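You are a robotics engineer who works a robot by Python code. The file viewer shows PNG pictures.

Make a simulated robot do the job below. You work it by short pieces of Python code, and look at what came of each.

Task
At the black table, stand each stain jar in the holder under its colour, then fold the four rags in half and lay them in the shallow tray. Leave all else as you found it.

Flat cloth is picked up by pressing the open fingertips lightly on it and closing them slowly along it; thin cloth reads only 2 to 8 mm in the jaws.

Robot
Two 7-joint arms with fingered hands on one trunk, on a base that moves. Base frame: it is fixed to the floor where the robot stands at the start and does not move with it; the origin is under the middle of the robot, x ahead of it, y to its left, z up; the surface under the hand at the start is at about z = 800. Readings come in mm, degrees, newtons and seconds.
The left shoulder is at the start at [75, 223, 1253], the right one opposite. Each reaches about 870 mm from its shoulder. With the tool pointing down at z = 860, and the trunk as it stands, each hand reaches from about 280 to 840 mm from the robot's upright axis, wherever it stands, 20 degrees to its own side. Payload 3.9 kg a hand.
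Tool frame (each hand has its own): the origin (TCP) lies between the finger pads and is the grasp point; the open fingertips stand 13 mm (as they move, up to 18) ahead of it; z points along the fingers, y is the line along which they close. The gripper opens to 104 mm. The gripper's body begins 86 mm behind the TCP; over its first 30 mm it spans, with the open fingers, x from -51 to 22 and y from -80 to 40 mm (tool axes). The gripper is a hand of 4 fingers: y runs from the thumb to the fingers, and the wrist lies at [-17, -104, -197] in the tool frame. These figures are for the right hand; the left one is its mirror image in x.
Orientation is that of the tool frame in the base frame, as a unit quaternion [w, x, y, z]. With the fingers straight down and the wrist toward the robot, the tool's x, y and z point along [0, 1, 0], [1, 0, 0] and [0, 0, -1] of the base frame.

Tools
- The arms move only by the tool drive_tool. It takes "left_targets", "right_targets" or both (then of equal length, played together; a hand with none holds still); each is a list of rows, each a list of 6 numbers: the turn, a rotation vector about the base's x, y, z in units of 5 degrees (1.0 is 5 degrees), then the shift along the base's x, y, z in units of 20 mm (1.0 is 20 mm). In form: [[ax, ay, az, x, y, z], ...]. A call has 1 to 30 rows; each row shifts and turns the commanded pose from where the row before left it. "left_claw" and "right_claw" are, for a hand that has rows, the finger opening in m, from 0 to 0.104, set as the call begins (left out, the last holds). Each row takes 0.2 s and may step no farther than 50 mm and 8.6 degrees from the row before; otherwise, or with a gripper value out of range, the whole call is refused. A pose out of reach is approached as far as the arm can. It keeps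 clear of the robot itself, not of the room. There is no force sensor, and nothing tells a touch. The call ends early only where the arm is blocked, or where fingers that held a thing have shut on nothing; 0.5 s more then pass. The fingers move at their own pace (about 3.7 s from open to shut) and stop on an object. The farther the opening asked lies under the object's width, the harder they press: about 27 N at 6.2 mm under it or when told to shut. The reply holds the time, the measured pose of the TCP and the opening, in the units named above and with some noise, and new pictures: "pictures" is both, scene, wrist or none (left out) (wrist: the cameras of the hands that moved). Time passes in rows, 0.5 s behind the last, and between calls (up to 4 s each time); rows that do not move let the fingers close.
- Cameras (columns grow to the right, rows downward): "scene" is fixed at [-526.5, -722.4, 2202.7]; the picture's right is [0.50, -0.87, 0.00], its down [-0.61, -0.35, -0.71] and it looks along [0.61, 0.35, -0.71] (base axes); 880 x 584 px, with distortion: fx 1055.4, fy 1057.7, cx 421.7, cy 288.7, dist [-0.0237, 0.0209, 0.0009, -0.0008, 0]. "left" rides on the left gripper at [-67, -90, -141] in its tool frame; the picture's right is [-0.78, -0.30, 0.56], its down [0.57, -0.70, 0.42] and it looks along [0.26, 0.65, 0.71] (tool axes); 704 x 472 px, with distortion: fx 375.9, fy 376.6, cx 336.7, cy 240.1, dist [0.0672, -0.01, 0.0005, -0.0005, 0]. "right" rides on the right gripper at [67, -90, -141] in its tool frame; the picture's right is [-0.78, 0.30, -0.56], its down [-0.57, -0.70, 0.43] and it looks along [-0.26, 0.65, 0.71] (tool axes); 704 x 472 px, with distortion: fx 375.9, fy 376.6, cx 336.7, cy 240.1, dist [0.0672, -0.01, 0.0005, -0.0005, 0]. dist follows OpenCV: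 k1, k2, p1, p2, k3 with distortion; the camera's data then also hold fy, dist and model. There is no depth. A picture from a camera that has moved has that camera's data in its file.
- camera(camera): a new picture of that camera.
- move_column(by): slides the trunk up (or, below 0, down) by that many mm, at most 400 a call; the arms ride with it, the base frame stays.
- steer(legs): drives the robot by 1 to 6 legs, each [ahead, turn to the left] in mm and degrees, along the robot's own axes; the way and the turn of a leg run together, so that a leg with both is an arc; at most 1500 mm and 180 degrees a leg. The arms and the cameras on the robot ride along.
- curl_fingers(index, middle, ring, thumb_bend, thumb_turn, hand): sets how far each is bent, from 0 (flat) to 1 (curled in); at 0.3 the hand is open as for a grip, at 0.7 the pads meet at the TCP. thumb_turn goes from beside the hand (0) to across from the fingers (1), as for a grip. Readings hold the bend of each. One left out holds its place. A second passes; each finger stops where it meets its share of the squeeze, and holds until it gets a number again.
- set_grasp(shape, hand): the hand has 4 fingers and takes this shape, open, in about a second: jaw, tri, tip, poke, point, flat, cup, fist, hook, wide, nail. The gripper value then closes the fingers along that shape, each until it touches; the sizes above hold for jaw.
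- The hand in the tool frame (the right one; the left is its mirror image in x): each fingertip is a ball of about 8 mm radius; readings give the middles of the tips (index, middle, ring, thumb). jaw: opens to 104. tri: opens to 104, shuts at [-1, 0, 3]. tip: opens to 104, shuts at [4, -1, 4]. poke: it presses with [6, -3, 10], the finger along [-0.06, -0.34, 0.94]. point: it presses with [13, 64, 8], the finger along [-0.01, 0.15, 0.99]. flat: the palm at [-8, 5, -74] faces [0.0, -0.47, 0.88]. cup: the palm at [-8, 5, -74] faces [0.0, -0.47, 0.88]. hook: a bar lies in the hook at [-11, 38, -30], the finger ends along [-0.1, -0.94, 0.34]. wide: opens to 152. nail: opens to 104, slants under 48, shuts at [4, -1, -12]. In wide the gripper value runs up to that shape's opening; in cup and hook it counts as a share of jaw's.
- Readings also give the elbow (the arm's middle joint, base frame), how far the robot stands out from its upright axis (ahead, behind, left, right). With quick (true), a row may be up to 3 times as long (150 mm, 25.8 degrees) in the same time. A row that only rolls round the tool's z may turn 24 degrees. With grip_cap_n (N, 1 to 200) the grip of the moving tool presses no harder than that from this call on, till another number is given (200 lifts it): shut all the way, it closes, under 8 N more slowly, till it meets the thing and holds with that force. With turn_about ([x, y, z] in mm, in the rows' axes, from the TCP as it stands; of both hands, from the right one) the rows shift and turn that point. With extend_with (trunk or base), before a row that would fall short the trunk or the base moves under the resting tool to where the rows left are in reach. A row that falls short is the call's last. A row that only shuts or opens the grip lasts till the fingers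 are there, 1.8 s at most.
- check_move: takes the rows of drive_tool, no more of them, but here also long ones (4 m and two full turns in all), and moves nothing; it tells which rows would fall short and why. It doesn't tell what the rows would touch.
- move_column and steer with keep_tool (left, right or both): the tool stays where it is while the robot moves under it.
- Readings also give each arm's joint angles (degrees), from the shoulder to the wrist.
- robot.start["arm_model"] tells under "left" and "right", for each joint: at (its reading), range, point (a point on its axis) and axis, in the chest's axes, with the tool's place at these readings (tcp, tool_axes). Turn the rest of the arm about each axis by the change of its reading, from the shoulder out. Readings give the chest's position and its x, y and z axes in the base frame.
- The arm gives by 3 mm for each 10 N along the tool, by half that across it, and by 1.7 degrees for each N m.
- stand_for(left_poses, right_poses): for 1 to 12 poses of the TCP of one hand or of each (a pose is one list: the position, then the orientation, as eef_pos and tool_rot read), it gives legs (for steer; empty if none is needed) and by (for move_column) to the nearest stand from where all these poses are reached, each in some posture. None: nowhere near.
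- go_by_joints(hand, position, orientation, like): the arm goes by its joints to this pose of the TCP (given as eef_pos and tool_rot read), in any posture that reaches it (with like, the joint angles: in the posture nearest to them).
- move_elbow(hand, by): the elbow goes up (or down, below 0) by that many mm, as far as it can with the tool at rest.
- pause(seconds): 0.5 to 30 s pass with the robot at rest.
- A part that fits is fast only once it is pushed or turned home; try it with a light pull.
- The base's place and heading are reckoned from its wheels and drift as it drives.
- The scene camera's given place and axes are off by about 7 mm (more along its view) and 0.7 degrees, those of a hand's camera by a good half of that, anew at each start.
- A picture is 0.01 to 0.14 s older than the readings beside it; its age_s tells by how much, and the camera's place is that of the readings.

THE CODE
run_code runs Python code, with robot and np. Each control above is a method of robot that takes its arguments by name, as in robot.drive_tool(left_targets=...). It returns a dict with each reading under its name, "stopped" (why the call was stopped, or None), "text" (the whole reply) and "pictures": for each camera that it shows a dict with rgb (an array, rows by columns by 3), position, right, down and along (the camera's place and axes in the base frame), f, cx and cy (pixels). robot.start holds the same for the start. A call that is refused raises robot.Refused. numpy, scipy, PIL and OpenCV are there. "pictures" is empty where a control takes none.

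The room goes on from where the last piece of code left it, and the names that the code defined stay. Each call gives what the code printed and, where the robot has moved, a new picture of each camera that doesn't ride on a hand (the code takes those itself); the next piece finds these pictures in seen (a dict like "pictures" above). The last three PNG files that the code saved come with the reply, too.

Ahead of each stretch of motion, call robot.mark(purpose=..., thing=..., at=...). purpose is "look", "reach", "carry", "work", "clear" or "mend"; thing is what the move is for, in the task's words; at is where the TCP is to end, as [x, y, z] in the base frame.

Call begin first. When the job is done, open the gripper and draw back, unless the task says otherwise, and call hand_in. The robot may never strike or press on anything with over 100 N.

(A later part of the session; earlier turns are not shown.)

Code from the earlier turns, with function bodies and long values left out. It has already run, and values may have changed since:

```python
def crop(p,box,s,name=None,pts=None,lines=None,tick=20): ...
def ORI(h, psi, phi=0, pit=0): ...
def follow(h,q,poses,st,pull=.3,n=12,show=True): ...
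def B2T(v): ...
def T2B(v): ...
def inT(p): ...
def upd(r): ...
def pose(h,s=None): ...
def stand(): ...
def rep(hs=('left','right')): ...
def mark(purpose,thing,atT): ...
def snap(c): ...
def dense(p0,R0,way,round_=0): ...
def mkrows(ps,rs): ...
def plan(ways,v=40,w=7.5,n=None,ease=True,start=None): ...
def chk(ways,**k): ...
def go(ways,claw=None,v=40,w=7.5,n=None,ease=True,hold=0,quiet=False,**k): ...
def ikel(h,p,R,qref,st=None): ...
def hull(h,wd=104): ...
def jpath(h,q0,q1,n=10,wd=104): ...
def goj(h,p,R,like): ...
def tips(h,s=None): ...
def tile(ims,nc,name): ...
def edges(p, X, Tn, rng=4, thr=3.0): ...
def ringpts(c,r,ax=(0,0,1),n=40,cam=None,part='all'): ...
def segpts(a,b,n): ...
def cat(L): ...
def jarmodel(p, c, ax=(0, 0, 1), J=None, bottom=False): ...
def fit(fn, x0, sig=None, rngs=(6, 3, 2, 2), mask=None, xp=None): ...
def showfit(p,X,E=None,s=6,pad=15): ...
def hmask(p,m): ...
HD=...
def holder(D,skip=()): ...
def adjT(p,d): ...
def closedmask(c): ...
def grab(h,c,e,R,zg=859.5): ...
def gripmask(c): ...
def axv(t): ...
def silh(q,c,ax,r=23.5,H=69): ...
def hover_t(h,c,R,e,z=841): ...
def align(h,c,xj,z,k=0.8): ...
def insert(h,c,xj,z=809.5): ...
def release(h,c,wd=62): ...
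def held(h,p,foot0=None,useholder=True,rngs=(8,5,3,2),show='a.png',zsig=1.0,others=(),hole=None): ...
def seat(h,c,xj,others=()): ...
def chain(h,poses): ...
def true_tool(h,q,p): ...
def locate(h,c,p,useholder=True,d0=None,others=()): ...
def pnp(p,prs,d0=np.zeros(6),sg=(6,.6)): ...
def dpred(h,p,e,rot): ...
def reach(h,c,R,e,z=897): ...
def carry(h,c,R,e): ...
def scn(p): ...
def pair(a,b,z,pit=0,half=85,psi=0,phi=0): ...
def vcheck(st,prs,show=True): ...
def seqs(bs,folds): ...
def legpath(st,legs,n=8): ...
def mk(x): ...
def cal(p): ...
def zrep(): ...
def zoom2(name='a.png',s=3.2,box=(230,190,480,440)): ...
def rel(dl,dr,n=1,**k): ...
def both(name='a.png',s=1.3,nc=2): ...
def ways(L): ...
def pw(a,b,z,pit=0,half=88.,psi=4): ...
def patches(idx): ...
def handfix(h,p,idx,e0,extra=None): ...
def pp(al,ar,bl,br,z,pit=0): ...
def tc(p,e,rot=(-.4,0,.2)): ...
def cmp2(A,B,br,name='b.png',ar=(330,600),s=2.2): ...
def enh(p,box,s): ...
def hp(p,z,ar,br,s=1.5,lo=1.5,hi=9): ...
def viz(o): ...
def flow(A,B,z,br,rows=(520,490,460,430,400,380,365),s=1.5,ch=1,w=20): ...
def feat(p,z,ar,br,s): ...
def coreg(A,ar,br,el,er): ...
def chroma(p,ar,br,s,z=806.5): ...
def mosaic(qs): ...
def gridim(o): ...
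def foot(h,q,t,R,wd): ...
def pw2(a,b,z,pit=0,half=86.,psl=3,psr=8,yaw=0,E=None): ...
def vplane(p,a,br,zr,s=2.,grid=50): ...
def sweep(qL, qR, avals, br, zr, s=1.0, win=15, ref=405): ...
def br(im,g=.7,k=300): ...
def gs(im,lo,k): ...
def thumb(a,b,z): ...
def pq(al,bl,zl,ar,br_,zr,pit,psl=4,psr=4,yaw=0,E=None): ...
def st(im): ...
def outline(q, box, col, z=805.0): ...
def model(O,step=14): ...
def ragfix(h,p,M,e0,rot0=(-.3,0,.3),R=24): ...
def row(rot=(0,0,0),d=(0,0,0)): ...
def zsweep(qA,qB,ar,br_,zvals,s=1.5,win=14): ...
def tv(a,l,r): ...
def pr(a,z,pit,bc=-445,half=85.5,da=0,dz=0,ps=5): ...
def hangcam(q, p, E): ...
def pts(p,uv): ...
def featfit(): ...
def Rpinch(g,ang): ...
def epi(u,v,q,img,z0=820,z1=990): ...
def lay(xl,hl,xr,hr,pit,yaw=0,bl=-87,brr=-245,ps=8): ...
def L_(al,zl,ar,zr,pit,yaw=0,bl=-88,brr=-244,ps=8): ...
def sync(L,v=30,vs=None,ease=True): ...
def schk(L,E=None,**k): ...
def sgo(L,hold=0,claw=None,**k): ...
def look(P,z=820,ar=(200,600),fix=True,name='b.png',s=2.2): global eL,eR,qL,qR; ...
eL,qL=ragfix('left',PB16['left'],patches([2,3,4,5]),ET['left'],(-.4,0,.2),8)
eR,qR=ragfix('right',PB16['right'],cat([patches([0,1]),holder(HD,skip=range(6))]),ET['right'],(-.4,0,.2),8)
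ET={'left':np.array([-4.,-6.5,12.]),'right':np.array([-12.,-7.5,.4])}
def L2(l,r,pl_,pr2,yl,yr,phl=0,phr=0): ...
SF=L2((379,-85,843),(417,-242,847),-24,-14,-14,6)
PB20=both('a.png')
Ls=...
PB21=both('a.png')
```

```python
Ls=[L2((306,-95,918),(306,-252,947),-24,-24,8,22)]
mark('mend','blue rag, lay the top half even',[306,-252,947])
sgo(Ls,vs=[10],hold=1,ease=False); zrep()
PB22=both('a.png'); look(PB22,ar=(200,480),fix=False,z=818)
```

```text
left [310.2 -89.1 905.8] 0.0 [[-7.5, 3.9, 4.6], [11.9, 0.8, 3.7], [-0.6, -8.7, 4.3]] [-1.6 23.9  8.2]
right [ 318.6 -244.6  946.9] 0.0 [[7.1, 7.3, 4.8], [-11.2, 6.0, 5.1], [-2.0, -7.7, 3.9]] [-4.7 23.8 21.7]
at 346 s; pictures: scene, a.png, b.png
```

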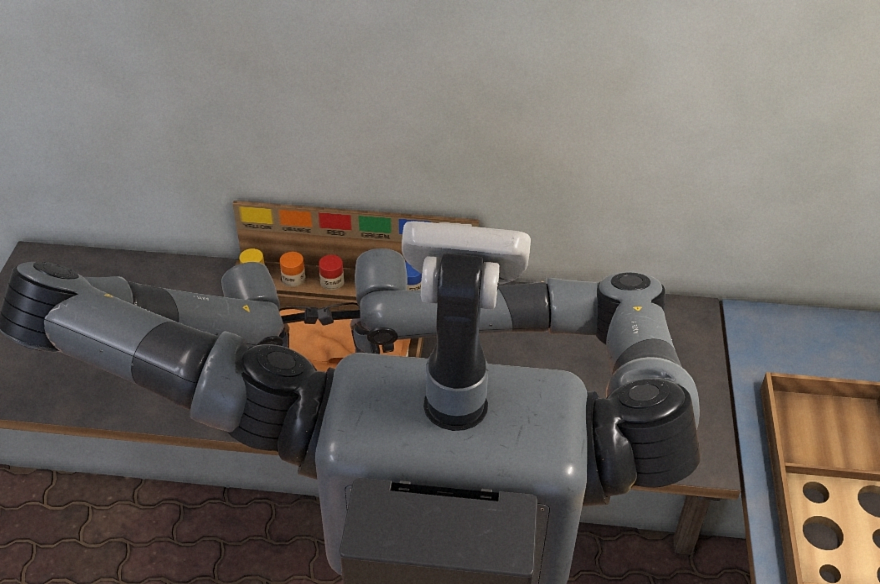

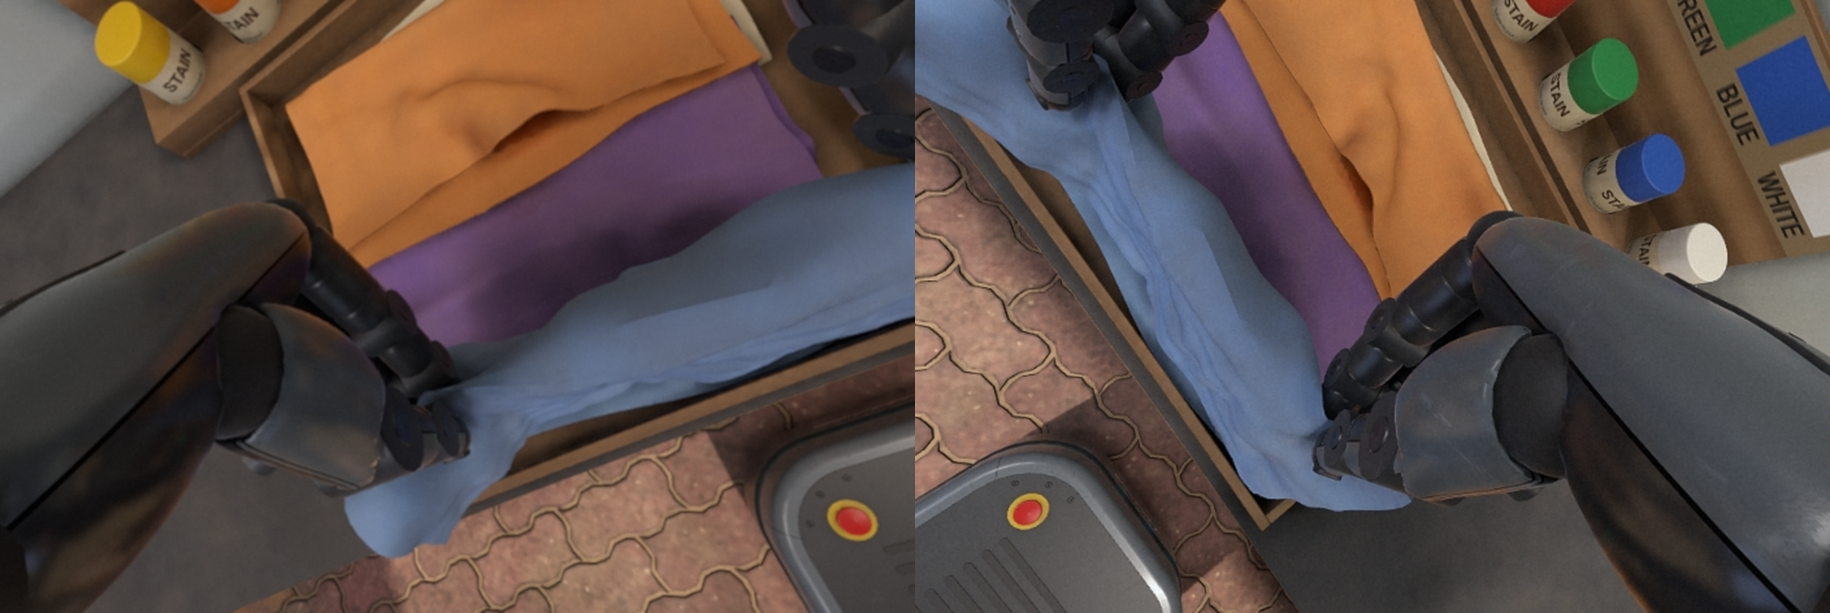

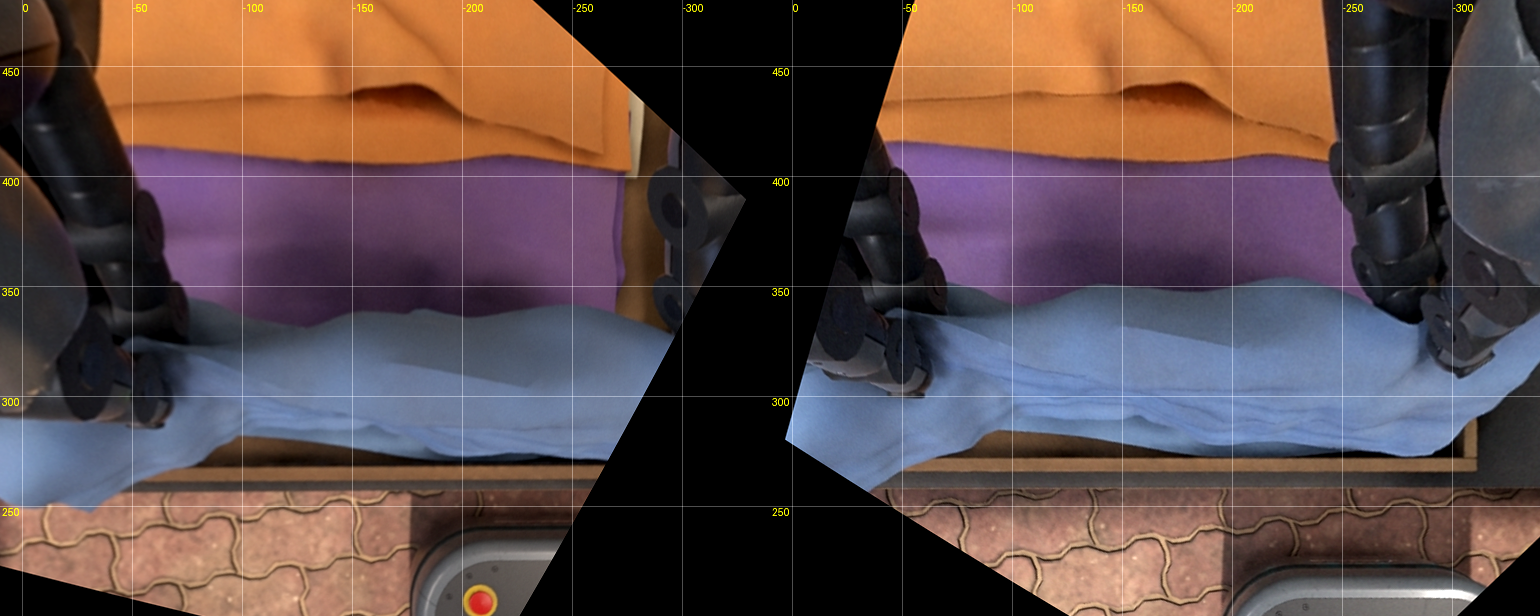

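```python
Ls=[L2((308,-95,898),(312,-252,929),-24,-24,8,22),L2((323,-94,877),(346,-251,906),-24,-22,4,19),L2((343,-93,859),(374,-250,878),-24,-18,-4,13),L2((357,-92,842),(392,-249,845),-24,-14,-14,6)]
rows=schk(Ls,vs=[14,16,16,14])
mark('mend','blue rag, lay the top half even',[392,-249,845])
sgo(Ls,vs=[14,16,16,14],hold=1); zrep()
PB23=both('a.png'); look(PB23,ar=(220,500),fix=False,z=818)
```

```text
11 every row is in reach
gap [159. 160. 160. 160. 161. 161. 161. 161. 161. 161. 161. 161.]
cams [58, 58, 58, 56, 54, 52, 50, 47, 45, 44, 43, 44]
max step 15.893943941311322
left [361.1 -85.2 829.7] 0.0 [[-7.5, 3.9, 4.6], [11.9, 0.8, 3.7], [-0.6, -8.7, 4.3]] [  2.7  24.  -13.9]
right [ 403.5 -241.2  844.6] 0.0 [[7.1, 7.3, 4.8], [-11.2, 6.0, 5.1], [-2.0, -7.7, 3.9]] [-0.7 14.   6.3]
at 349 s; pictures: scene, a.png, b.png
```

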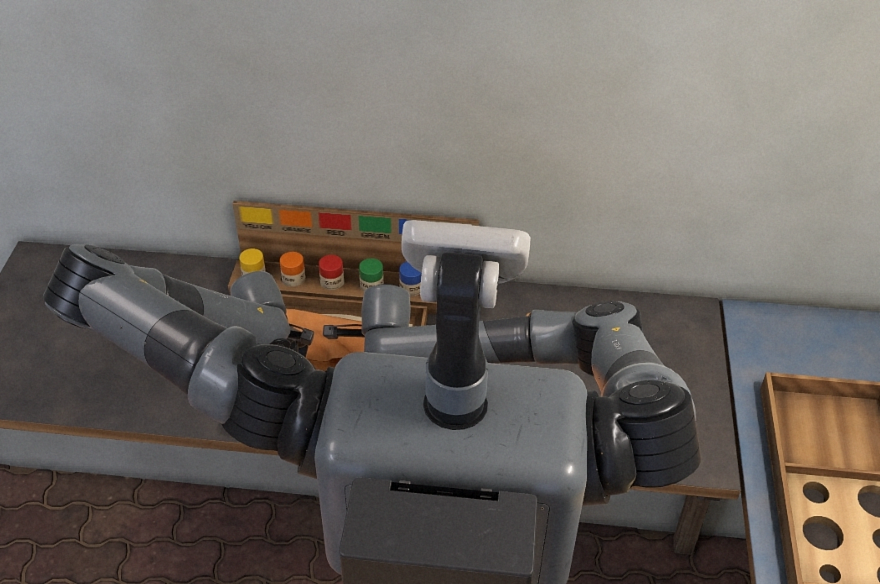

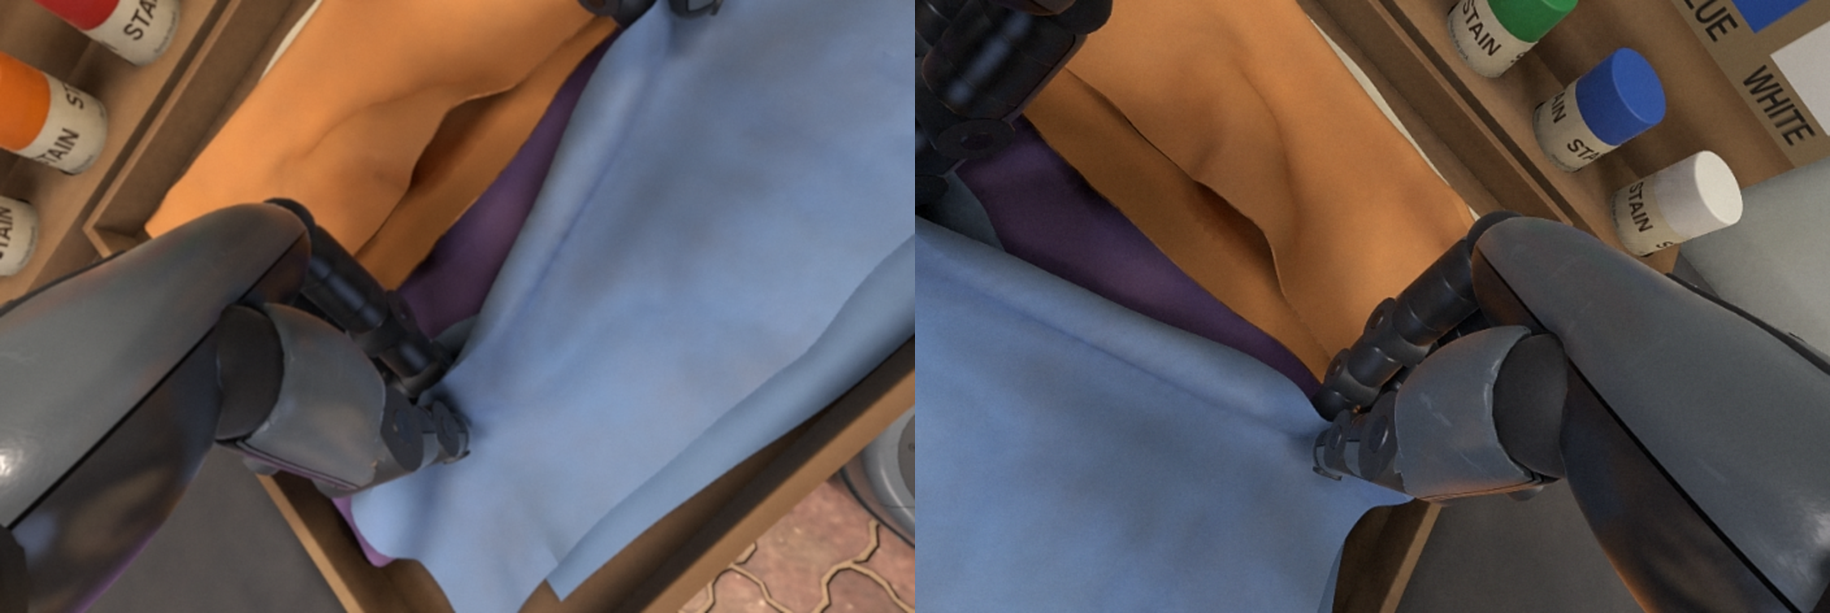

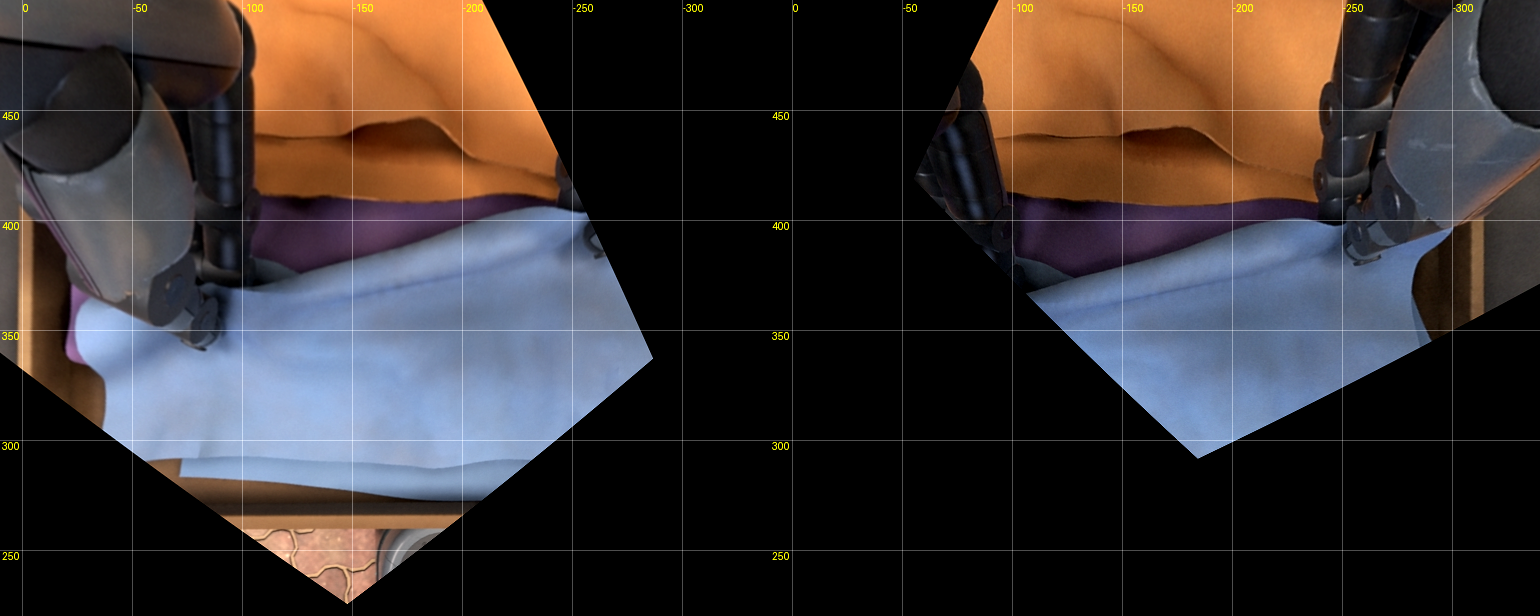

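```python
mark('clear','blue rag',[370,-300,960])
r=upd(robot.drive_tool(right_targets=[row()]*3,right_claw=0.022))
X1=L2((0,0,0),(393,-251,872),0,-14,0,7)['right']; X2=L2((0,0,0),(368,-298,955),0,-14,0,14)['right']
W={'right':[X1,X2]}; chk(W,v=16)
go(W,claw={'right':56},v=16,quiet=True); zrep()
PB24=both('a.png'); look(PB24,ar=(220,600),fix=False,z=818)
```

```text
10 rows: every row is in reach
right fingertips at the last pose, as now bent (base frame): [[472.0, -101.0, 946.0], [484.0, -117.0, 945.0], [487.0, -139.0, 1008.0], [447.0, -131.0, 956.0]]
left [361.4 -85.2 829.9] 0.0 [[-7.5, 3.9, 4.6], [11.9, 0.8, 3.7], [-0.6, -8.7, 4.3]] [  2.7  24.  -13.9]
right [ 380.2 -290.3  954. ] 55.2 [[10.1, 36.5, 4.2], [-11.0, 35.7, 3.9], [-0.3, -37.3, 2.6]] [-1.6 14.3 13.5]
at 353 s; pictures: scene, a.png, b.png
```

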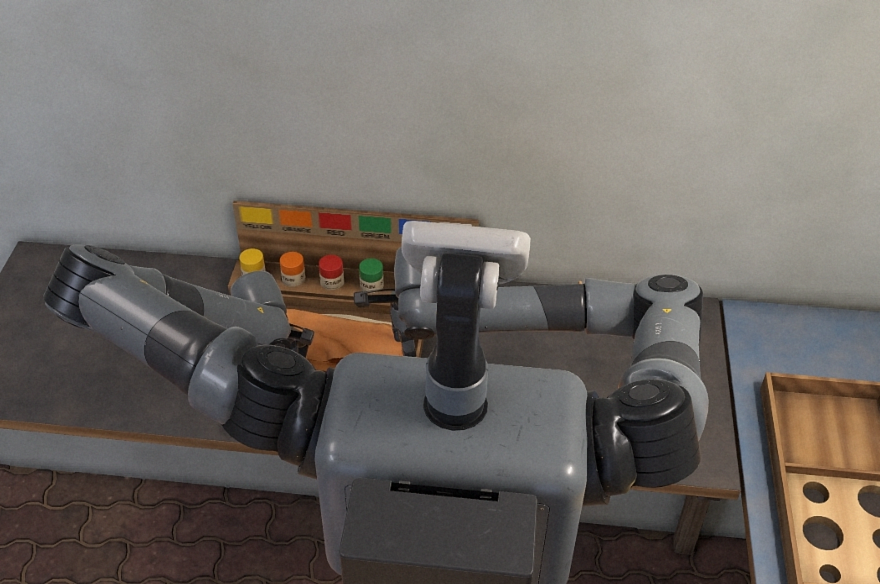

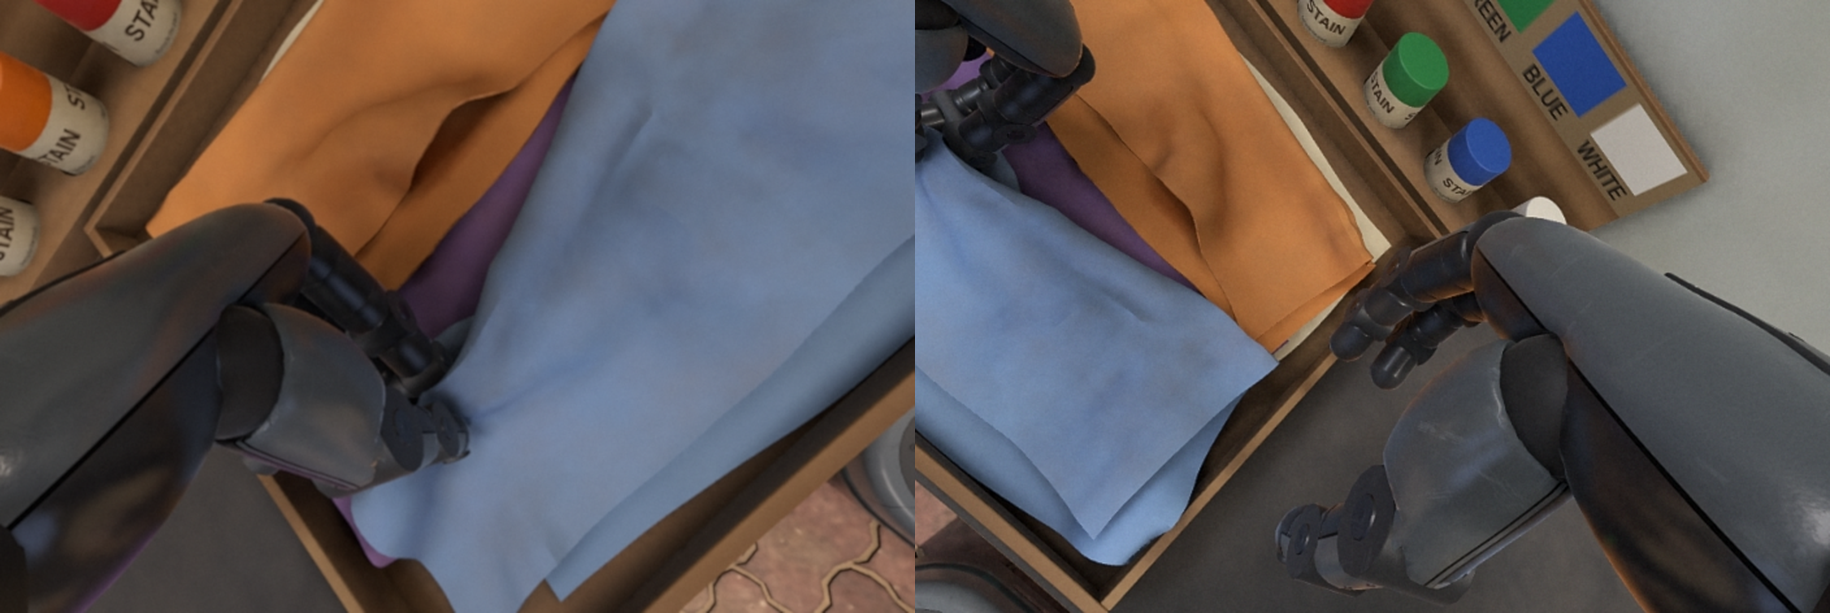

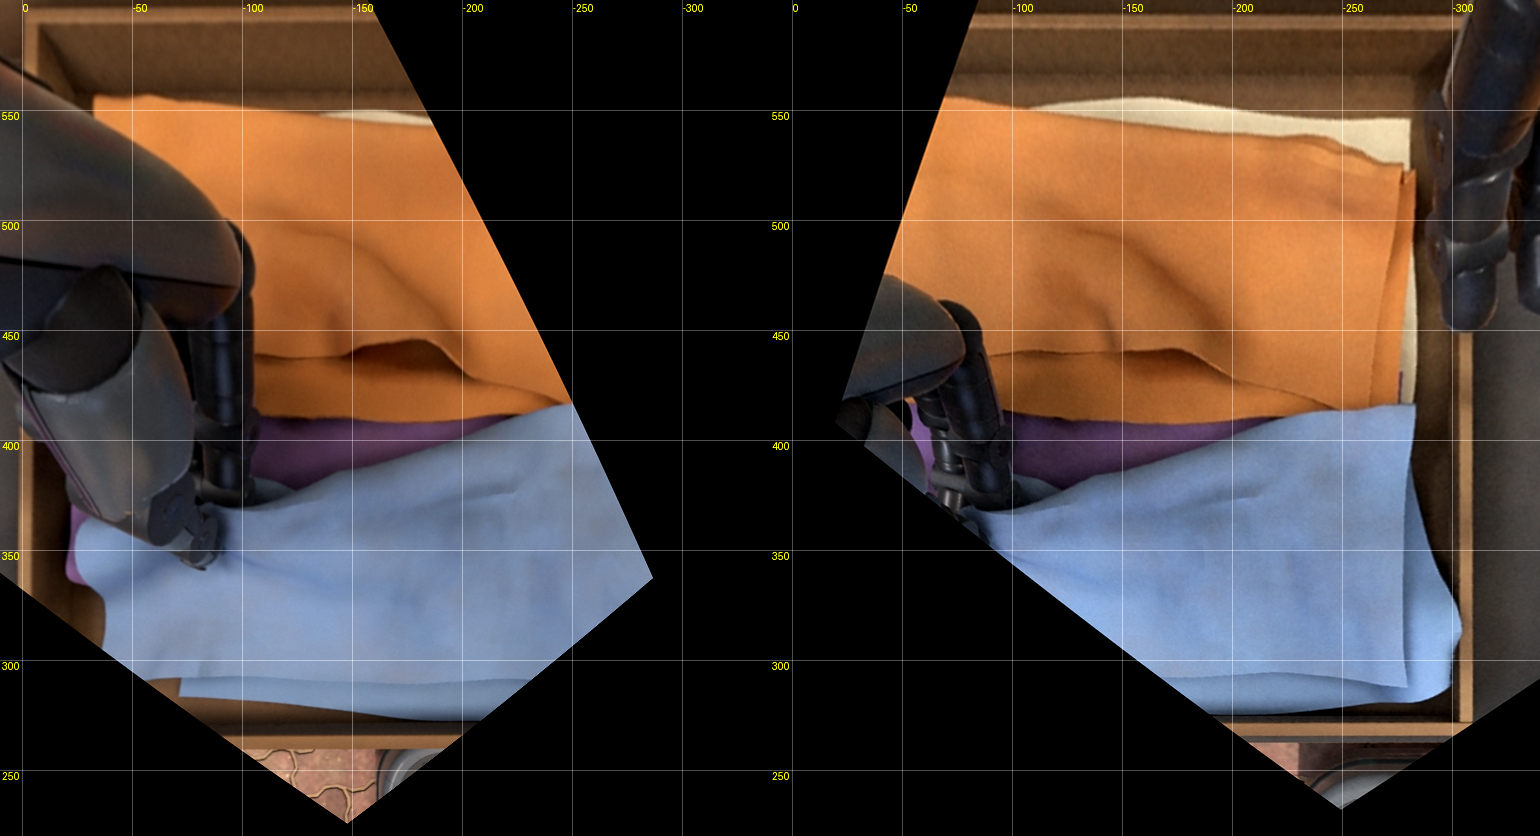

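```python
X1=L2((349,-122,849),(0,0,0),-24,0,0,0)['left']
mark('mend','blue rag, bring the left corners together',[349,-122,849])
W={'left':[X1]}; chk(W,v=10)
go(W,v=10,hold=1,quiet=True); zrep()
PB25=both('a.png'); look(PB25,ar=(220,500),fix=False,z=818)
```

```text
5 rows: every row is in reach
left fingertips at the last pose, as now bent (base frame): [[374.0, 27.0, 832.0], [365.0, 42.0, 833.0], [378.0, 68.0, 897.0], [361.0, 29.0, 837.0]]
left [ 352.8 -115.5  836.6] 0.0 [[-7.5, 3.9, 4.6], [11.9, 0.8, 3.7], [-0.6, -8.7, 4.3]] [ 0.3 23.8 -0.4]
right [ 380.2 -290.4  954. ] 55.2 [[10.1, 36.5, 4.2], [-11.0, 35.7, 3.9], [-0.3, -37.3, 2.6]] [-1.6 14.3 13.5]
at 354 s; pictures: scene, a.png, b.png
```

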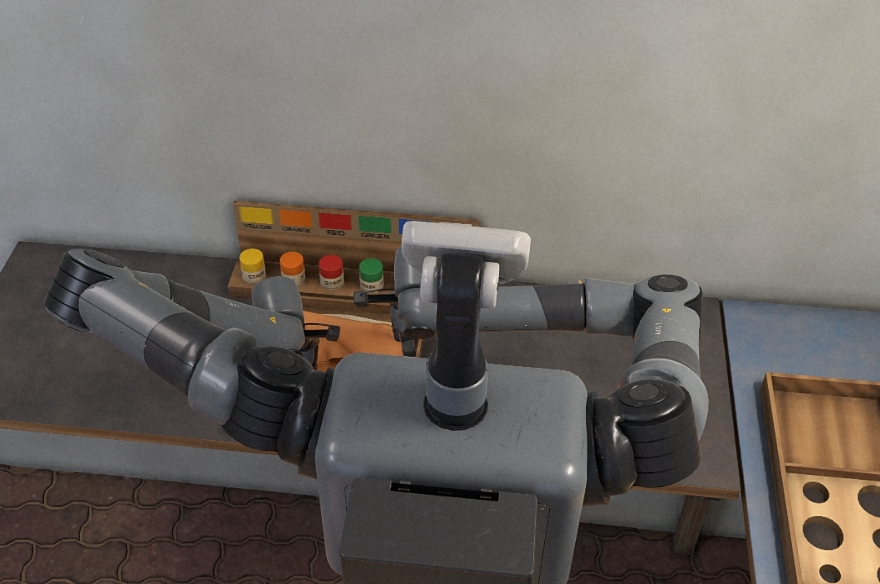

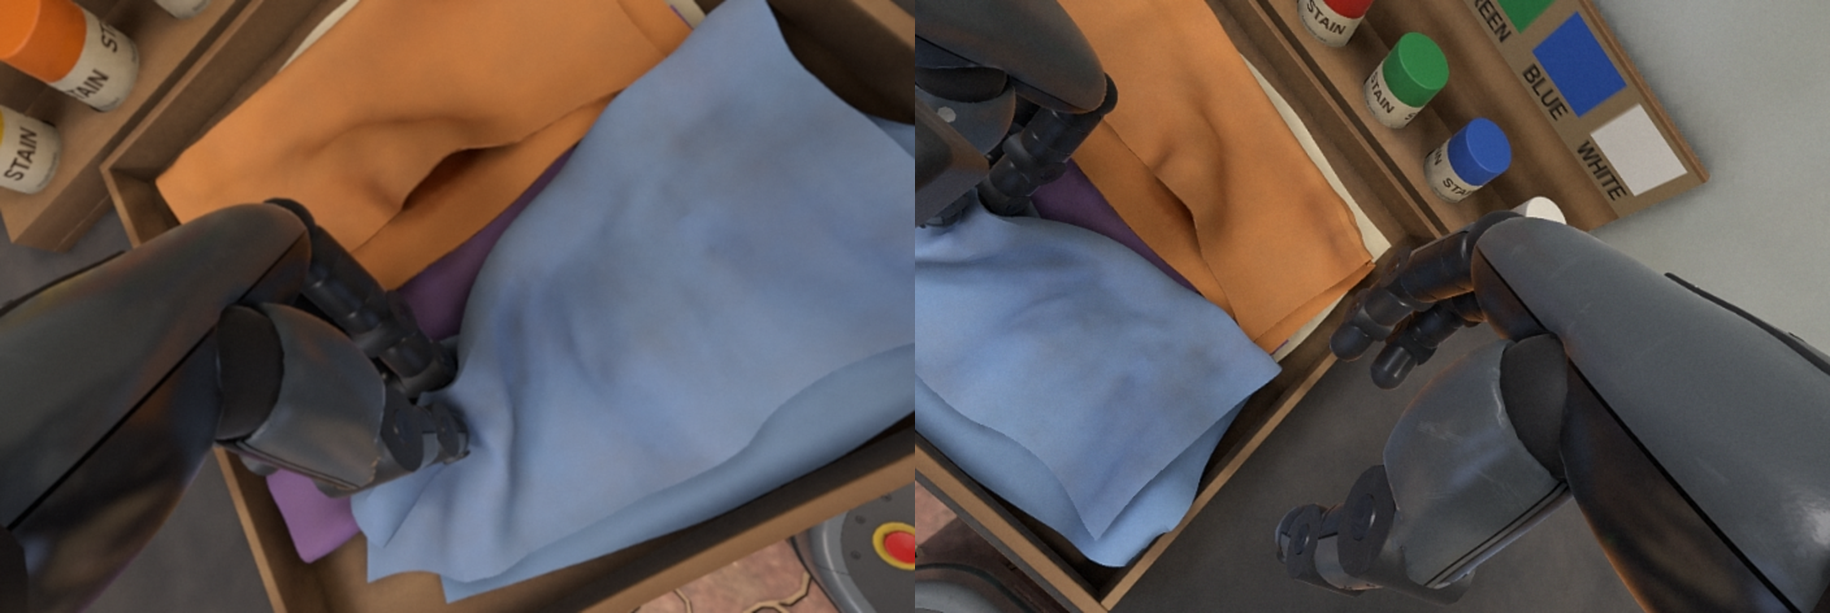

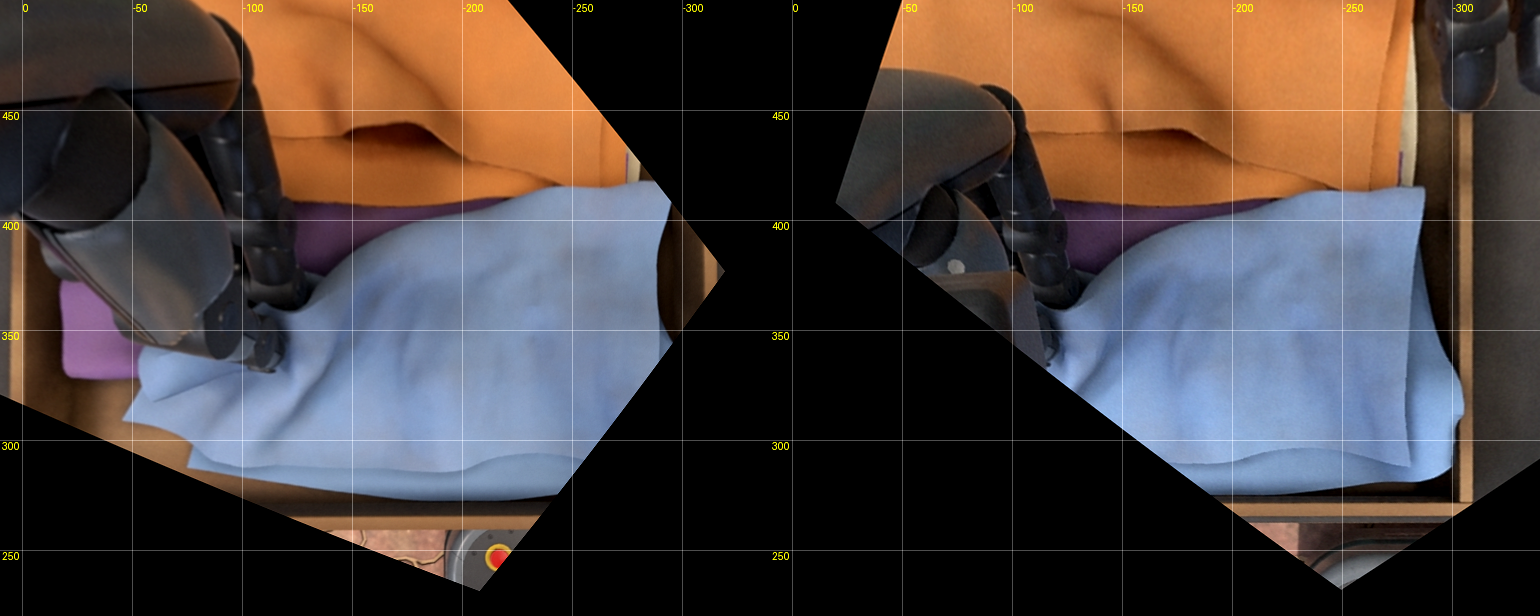

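```python
X1=L2((361,-113,845),(0,0,0),-24,0,-18,0)['left']
mark('carry','blue rag',[361,-113,845])
go({'left':[X1]},v=8,w=6,quiet=True); zrep()
mark('clear','blue rag',[345,-70,935])
r=upd(robot.drive_tool(left_targets=[row()]*3,left_claw=0.024))
X2=L2((366,-112,872),(0,0,0),-22,0,-18,0)['left']; X3=L2((345,-75,935),(0,0,0),-18,0,-12,0)['left']
go({'left':[X2,X3]},claw={'left':56},v=14,quiet=True); zrep()
PB26=both('a.png'); look(PB26,ar=(220,600),fix=False,z=820)
```

```text
left [ 365.5 -106.1  833.2] 0.0 [[-7.5, 3.9, 4.6], [11.9, 0.8, 3.7], [-0.6, -8.7, 4.3]] [  3.6  23.9 -17.6]
right [ 380.4 -290.7  954.4] 55.2 [[10.1, 36.5, 4.2], [-11.0, 35.7, 3.9], [-0.3, -37.3, 2.6]] [-1.6 14.1 13.5]
left [348.2 -68.5 923.8] 56.3 [[-9.8, 34.9, 4.9], [10.8, 35.8, 4.0], [0.1, -37.2, 4.0]] [  1.8  18.2 -12. ]
right [ 379.8 -290.5  954. ] 55.2 [[10.1, 36.5, 4.2], [-11.0, 35.7, 3.9], [-0.3, -37.3, 2.6]] [-1.6 14.3 13.5]
at 359 s; pictures: scene, a.png, b.png
```

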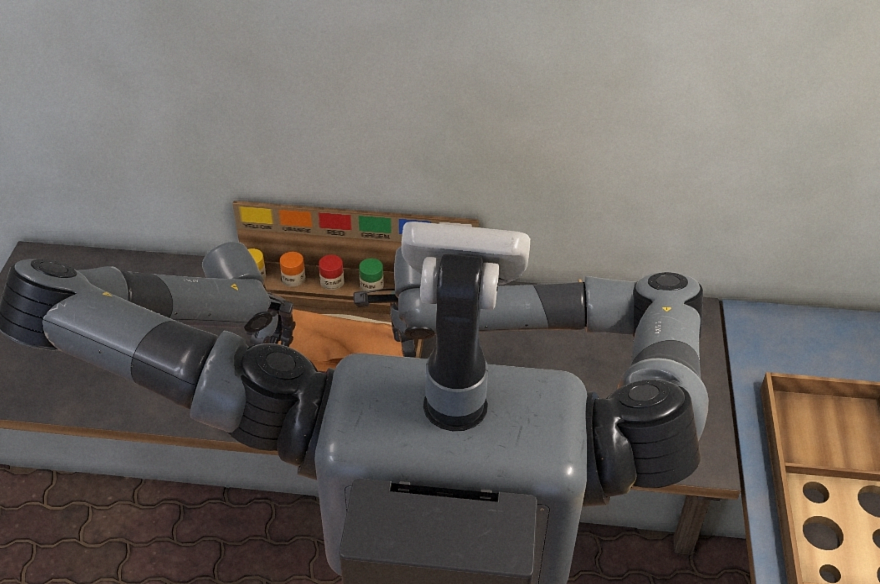

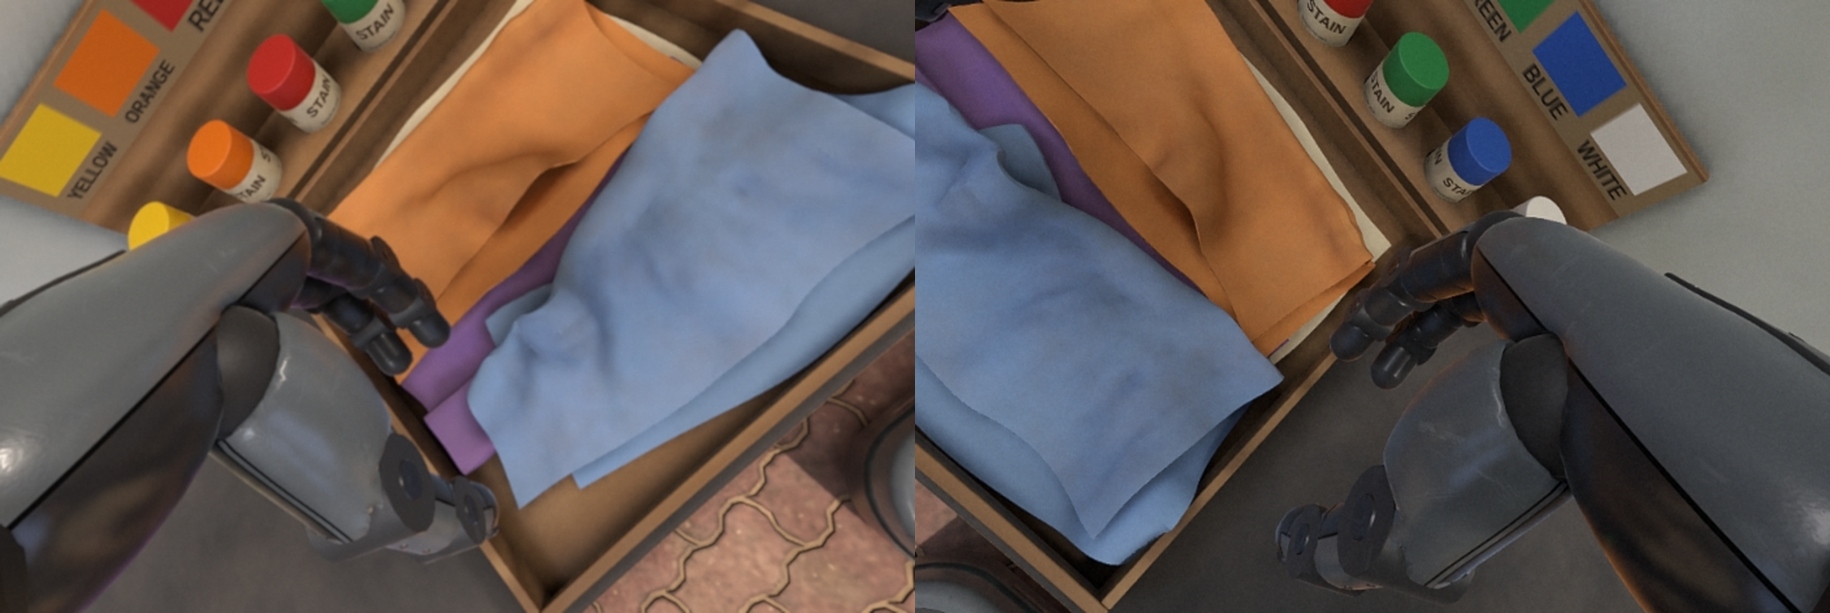

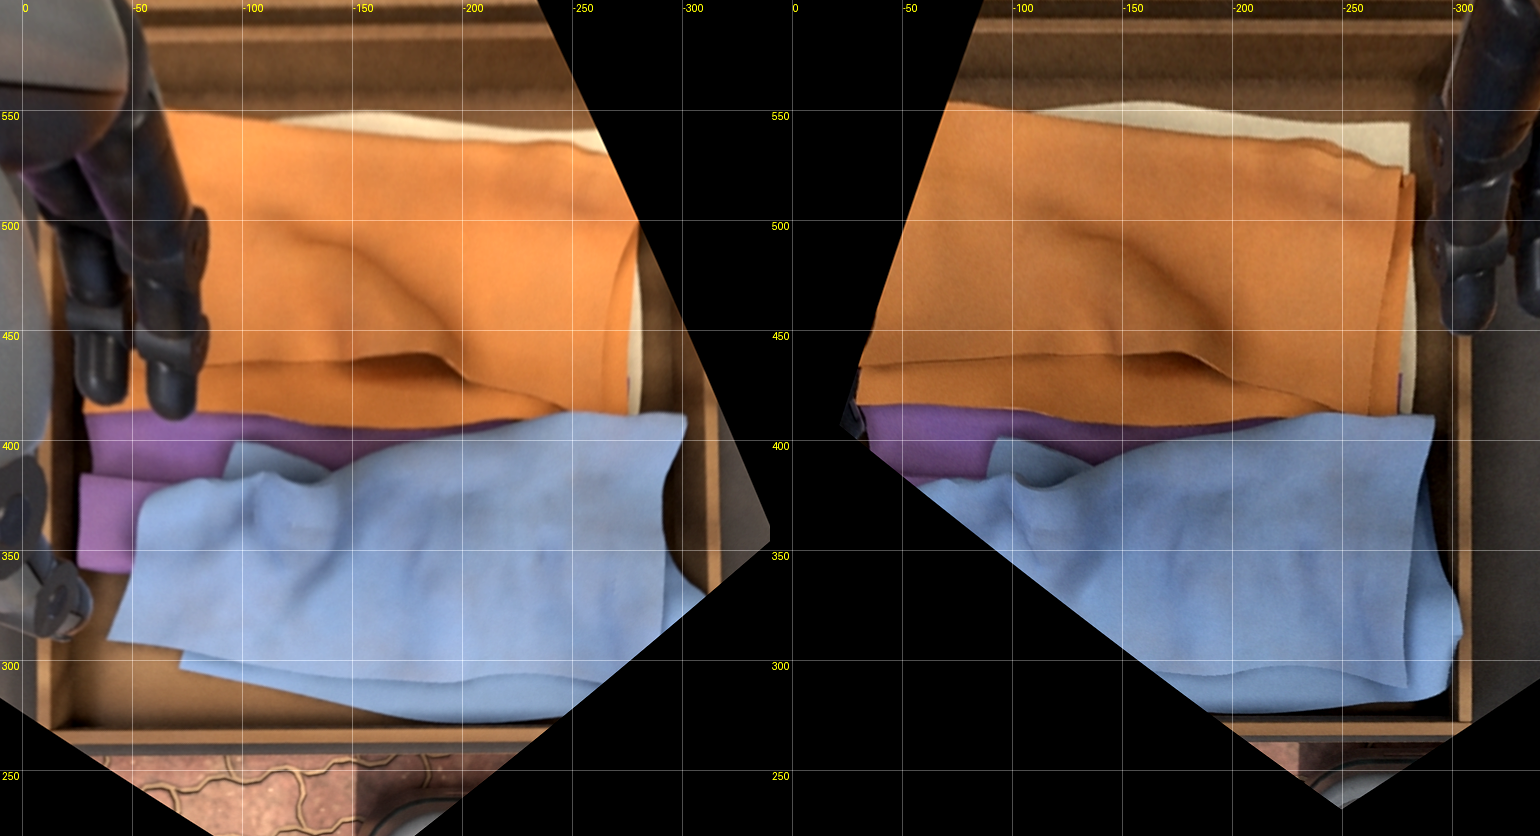

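```python
look(PB26,ar=(220,600),fix=False,z=820,name='c.png')
try:
    eL,qL=ragfix('left',PB26['left'],cat([patches([3,4,5]),holder(HD,skip=range(6))]),ET['left'],(-.3,0,0),5)
    eR,qR=ragfix('right',PB26['right'],cat([patches([0,1,2]),holder(HD,skip=range(6))]),ET['right'],(-.5,0,.2),5)
except Exception as ex: print(ex)
print(qL['position'],qR['position'])
Zm,Q,xs,ys=zsweep(qL,qR,(280,450),(-290,-50),np.arange(800,880,1.),win=10)
js=range(8,len(ys),18); print('    ',' '.join('%5d'%ys[j] for j in js))
for i in range(0,len(xs),12): print(int(xs[i]),' ',' '.join('%4d%s'%(Zm[i,j],'*' if Q[i,j]>.8 else ' ') if Q[i,j]>.6 else '     ' for j in js))
tile([gs(crop(PB26['left'],(320,160,560,410),4.),40,1.9),gs(crop(PB26['right'],(0,30,200,280),4.),40,1.9)],2,'a.png')
```

```text
left [-6.29, -7.72, 9.68, -0.13, -0.62, -0.26] (126, 0.18) true [344.4 -75.5 934.5] e [-3.8 -7.1 10.7]
right [-7.2, -4.78, -4.41, -0.6, -0.23, 0.1] (133, 0.08) true [ 365.6 -297.9  952.6] e [-14.2  -7.4  -1.4]
[ 287.4 -133.3 1095.7] [ 306.  -241.2 1108.1]
       -55   -67   -79   -91  -103  -115  -127  -139  -151  -163  -175  -187  -199  -211  -223  -235  -247  -259  -271  -283
450                            805   812*  814*  818*  821*  835*  834*  828*  825*  812*  820*        812   817*  816*  815*
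441                            813*  816*  815*  816*  817*  835*  836*  833*  827*  817   817*              818*  816*  815*
433                            824*  816*  816*  810*  803*  836*  839*  838*  832         823*  821         818*  816*  815*
425                            827*  823*  824   818*  815*  819*  814*  836*  832*  827*  822   825*  824*  819   817*  815*
417                            839*  829*  825*  825*  830*  829*  836*  830*  829*  830*  827*  828*  827*  859   817   815*
409                      824*  833*  830*  831*  834*  834*  833*  829*  828*  829*  833*  829*  828*  827               844 
401    803*              824*  831*  829*  829*  831*  834*  834*  835*  836*  838*  836*  831*  828*  825*  832   818   842*
393    811   812   819   824*  828*  830*  829*  826*  831*  818*  837*  840*  841*  836*  833*  835*  831   862   848   841*
385    825*  826*  835         830         831   827*  831*  831*  842*  844*  846*  846*  840*        830   827*  837*  837*
377    810   825*  841*  851   837               832   835*  836*  857*  859*  835*  832*  838*  832*  833*  828*  834*  833*
369          811*  841*  849*  837*  856   860*  846*  842*  840*  830*  837*  837*  838   838*  832*  835*  830   834*  833*
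361                821   833*  841   830   860*  849*  852   826   832*  864   837*        836*  832*  854   845   835*  878 
353                      826*  826*        856   848*  820*  825   833*  837*  841         831   828*        840   837*      
345                            824*  831         834*  826         832*  836*              829*  830   835   840*  841   870 
337                                  829*  830*  824*  825*        829   835*        834   828*  832   835   837   844   804 
329                                        817*  822*  832               834*  834   833   826*  831*  831   836   844   808 
321                                        812   817*              824   833   833         824   828   831*  833   845*  842 
313                                              814               821   825   830               822*  831   833*  845*  817 
305                                                                817   826*  826         814         819   833*            
297                                                          800*  805*  801*  820         800   800*  806*  813             
289                                                                801*  801*  810   817   800   800*  803*  813*            
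281                                                                801*  800*  807*  813*  803*  803*  800*  807
at 359 s; pictures: c.png, a.png
```

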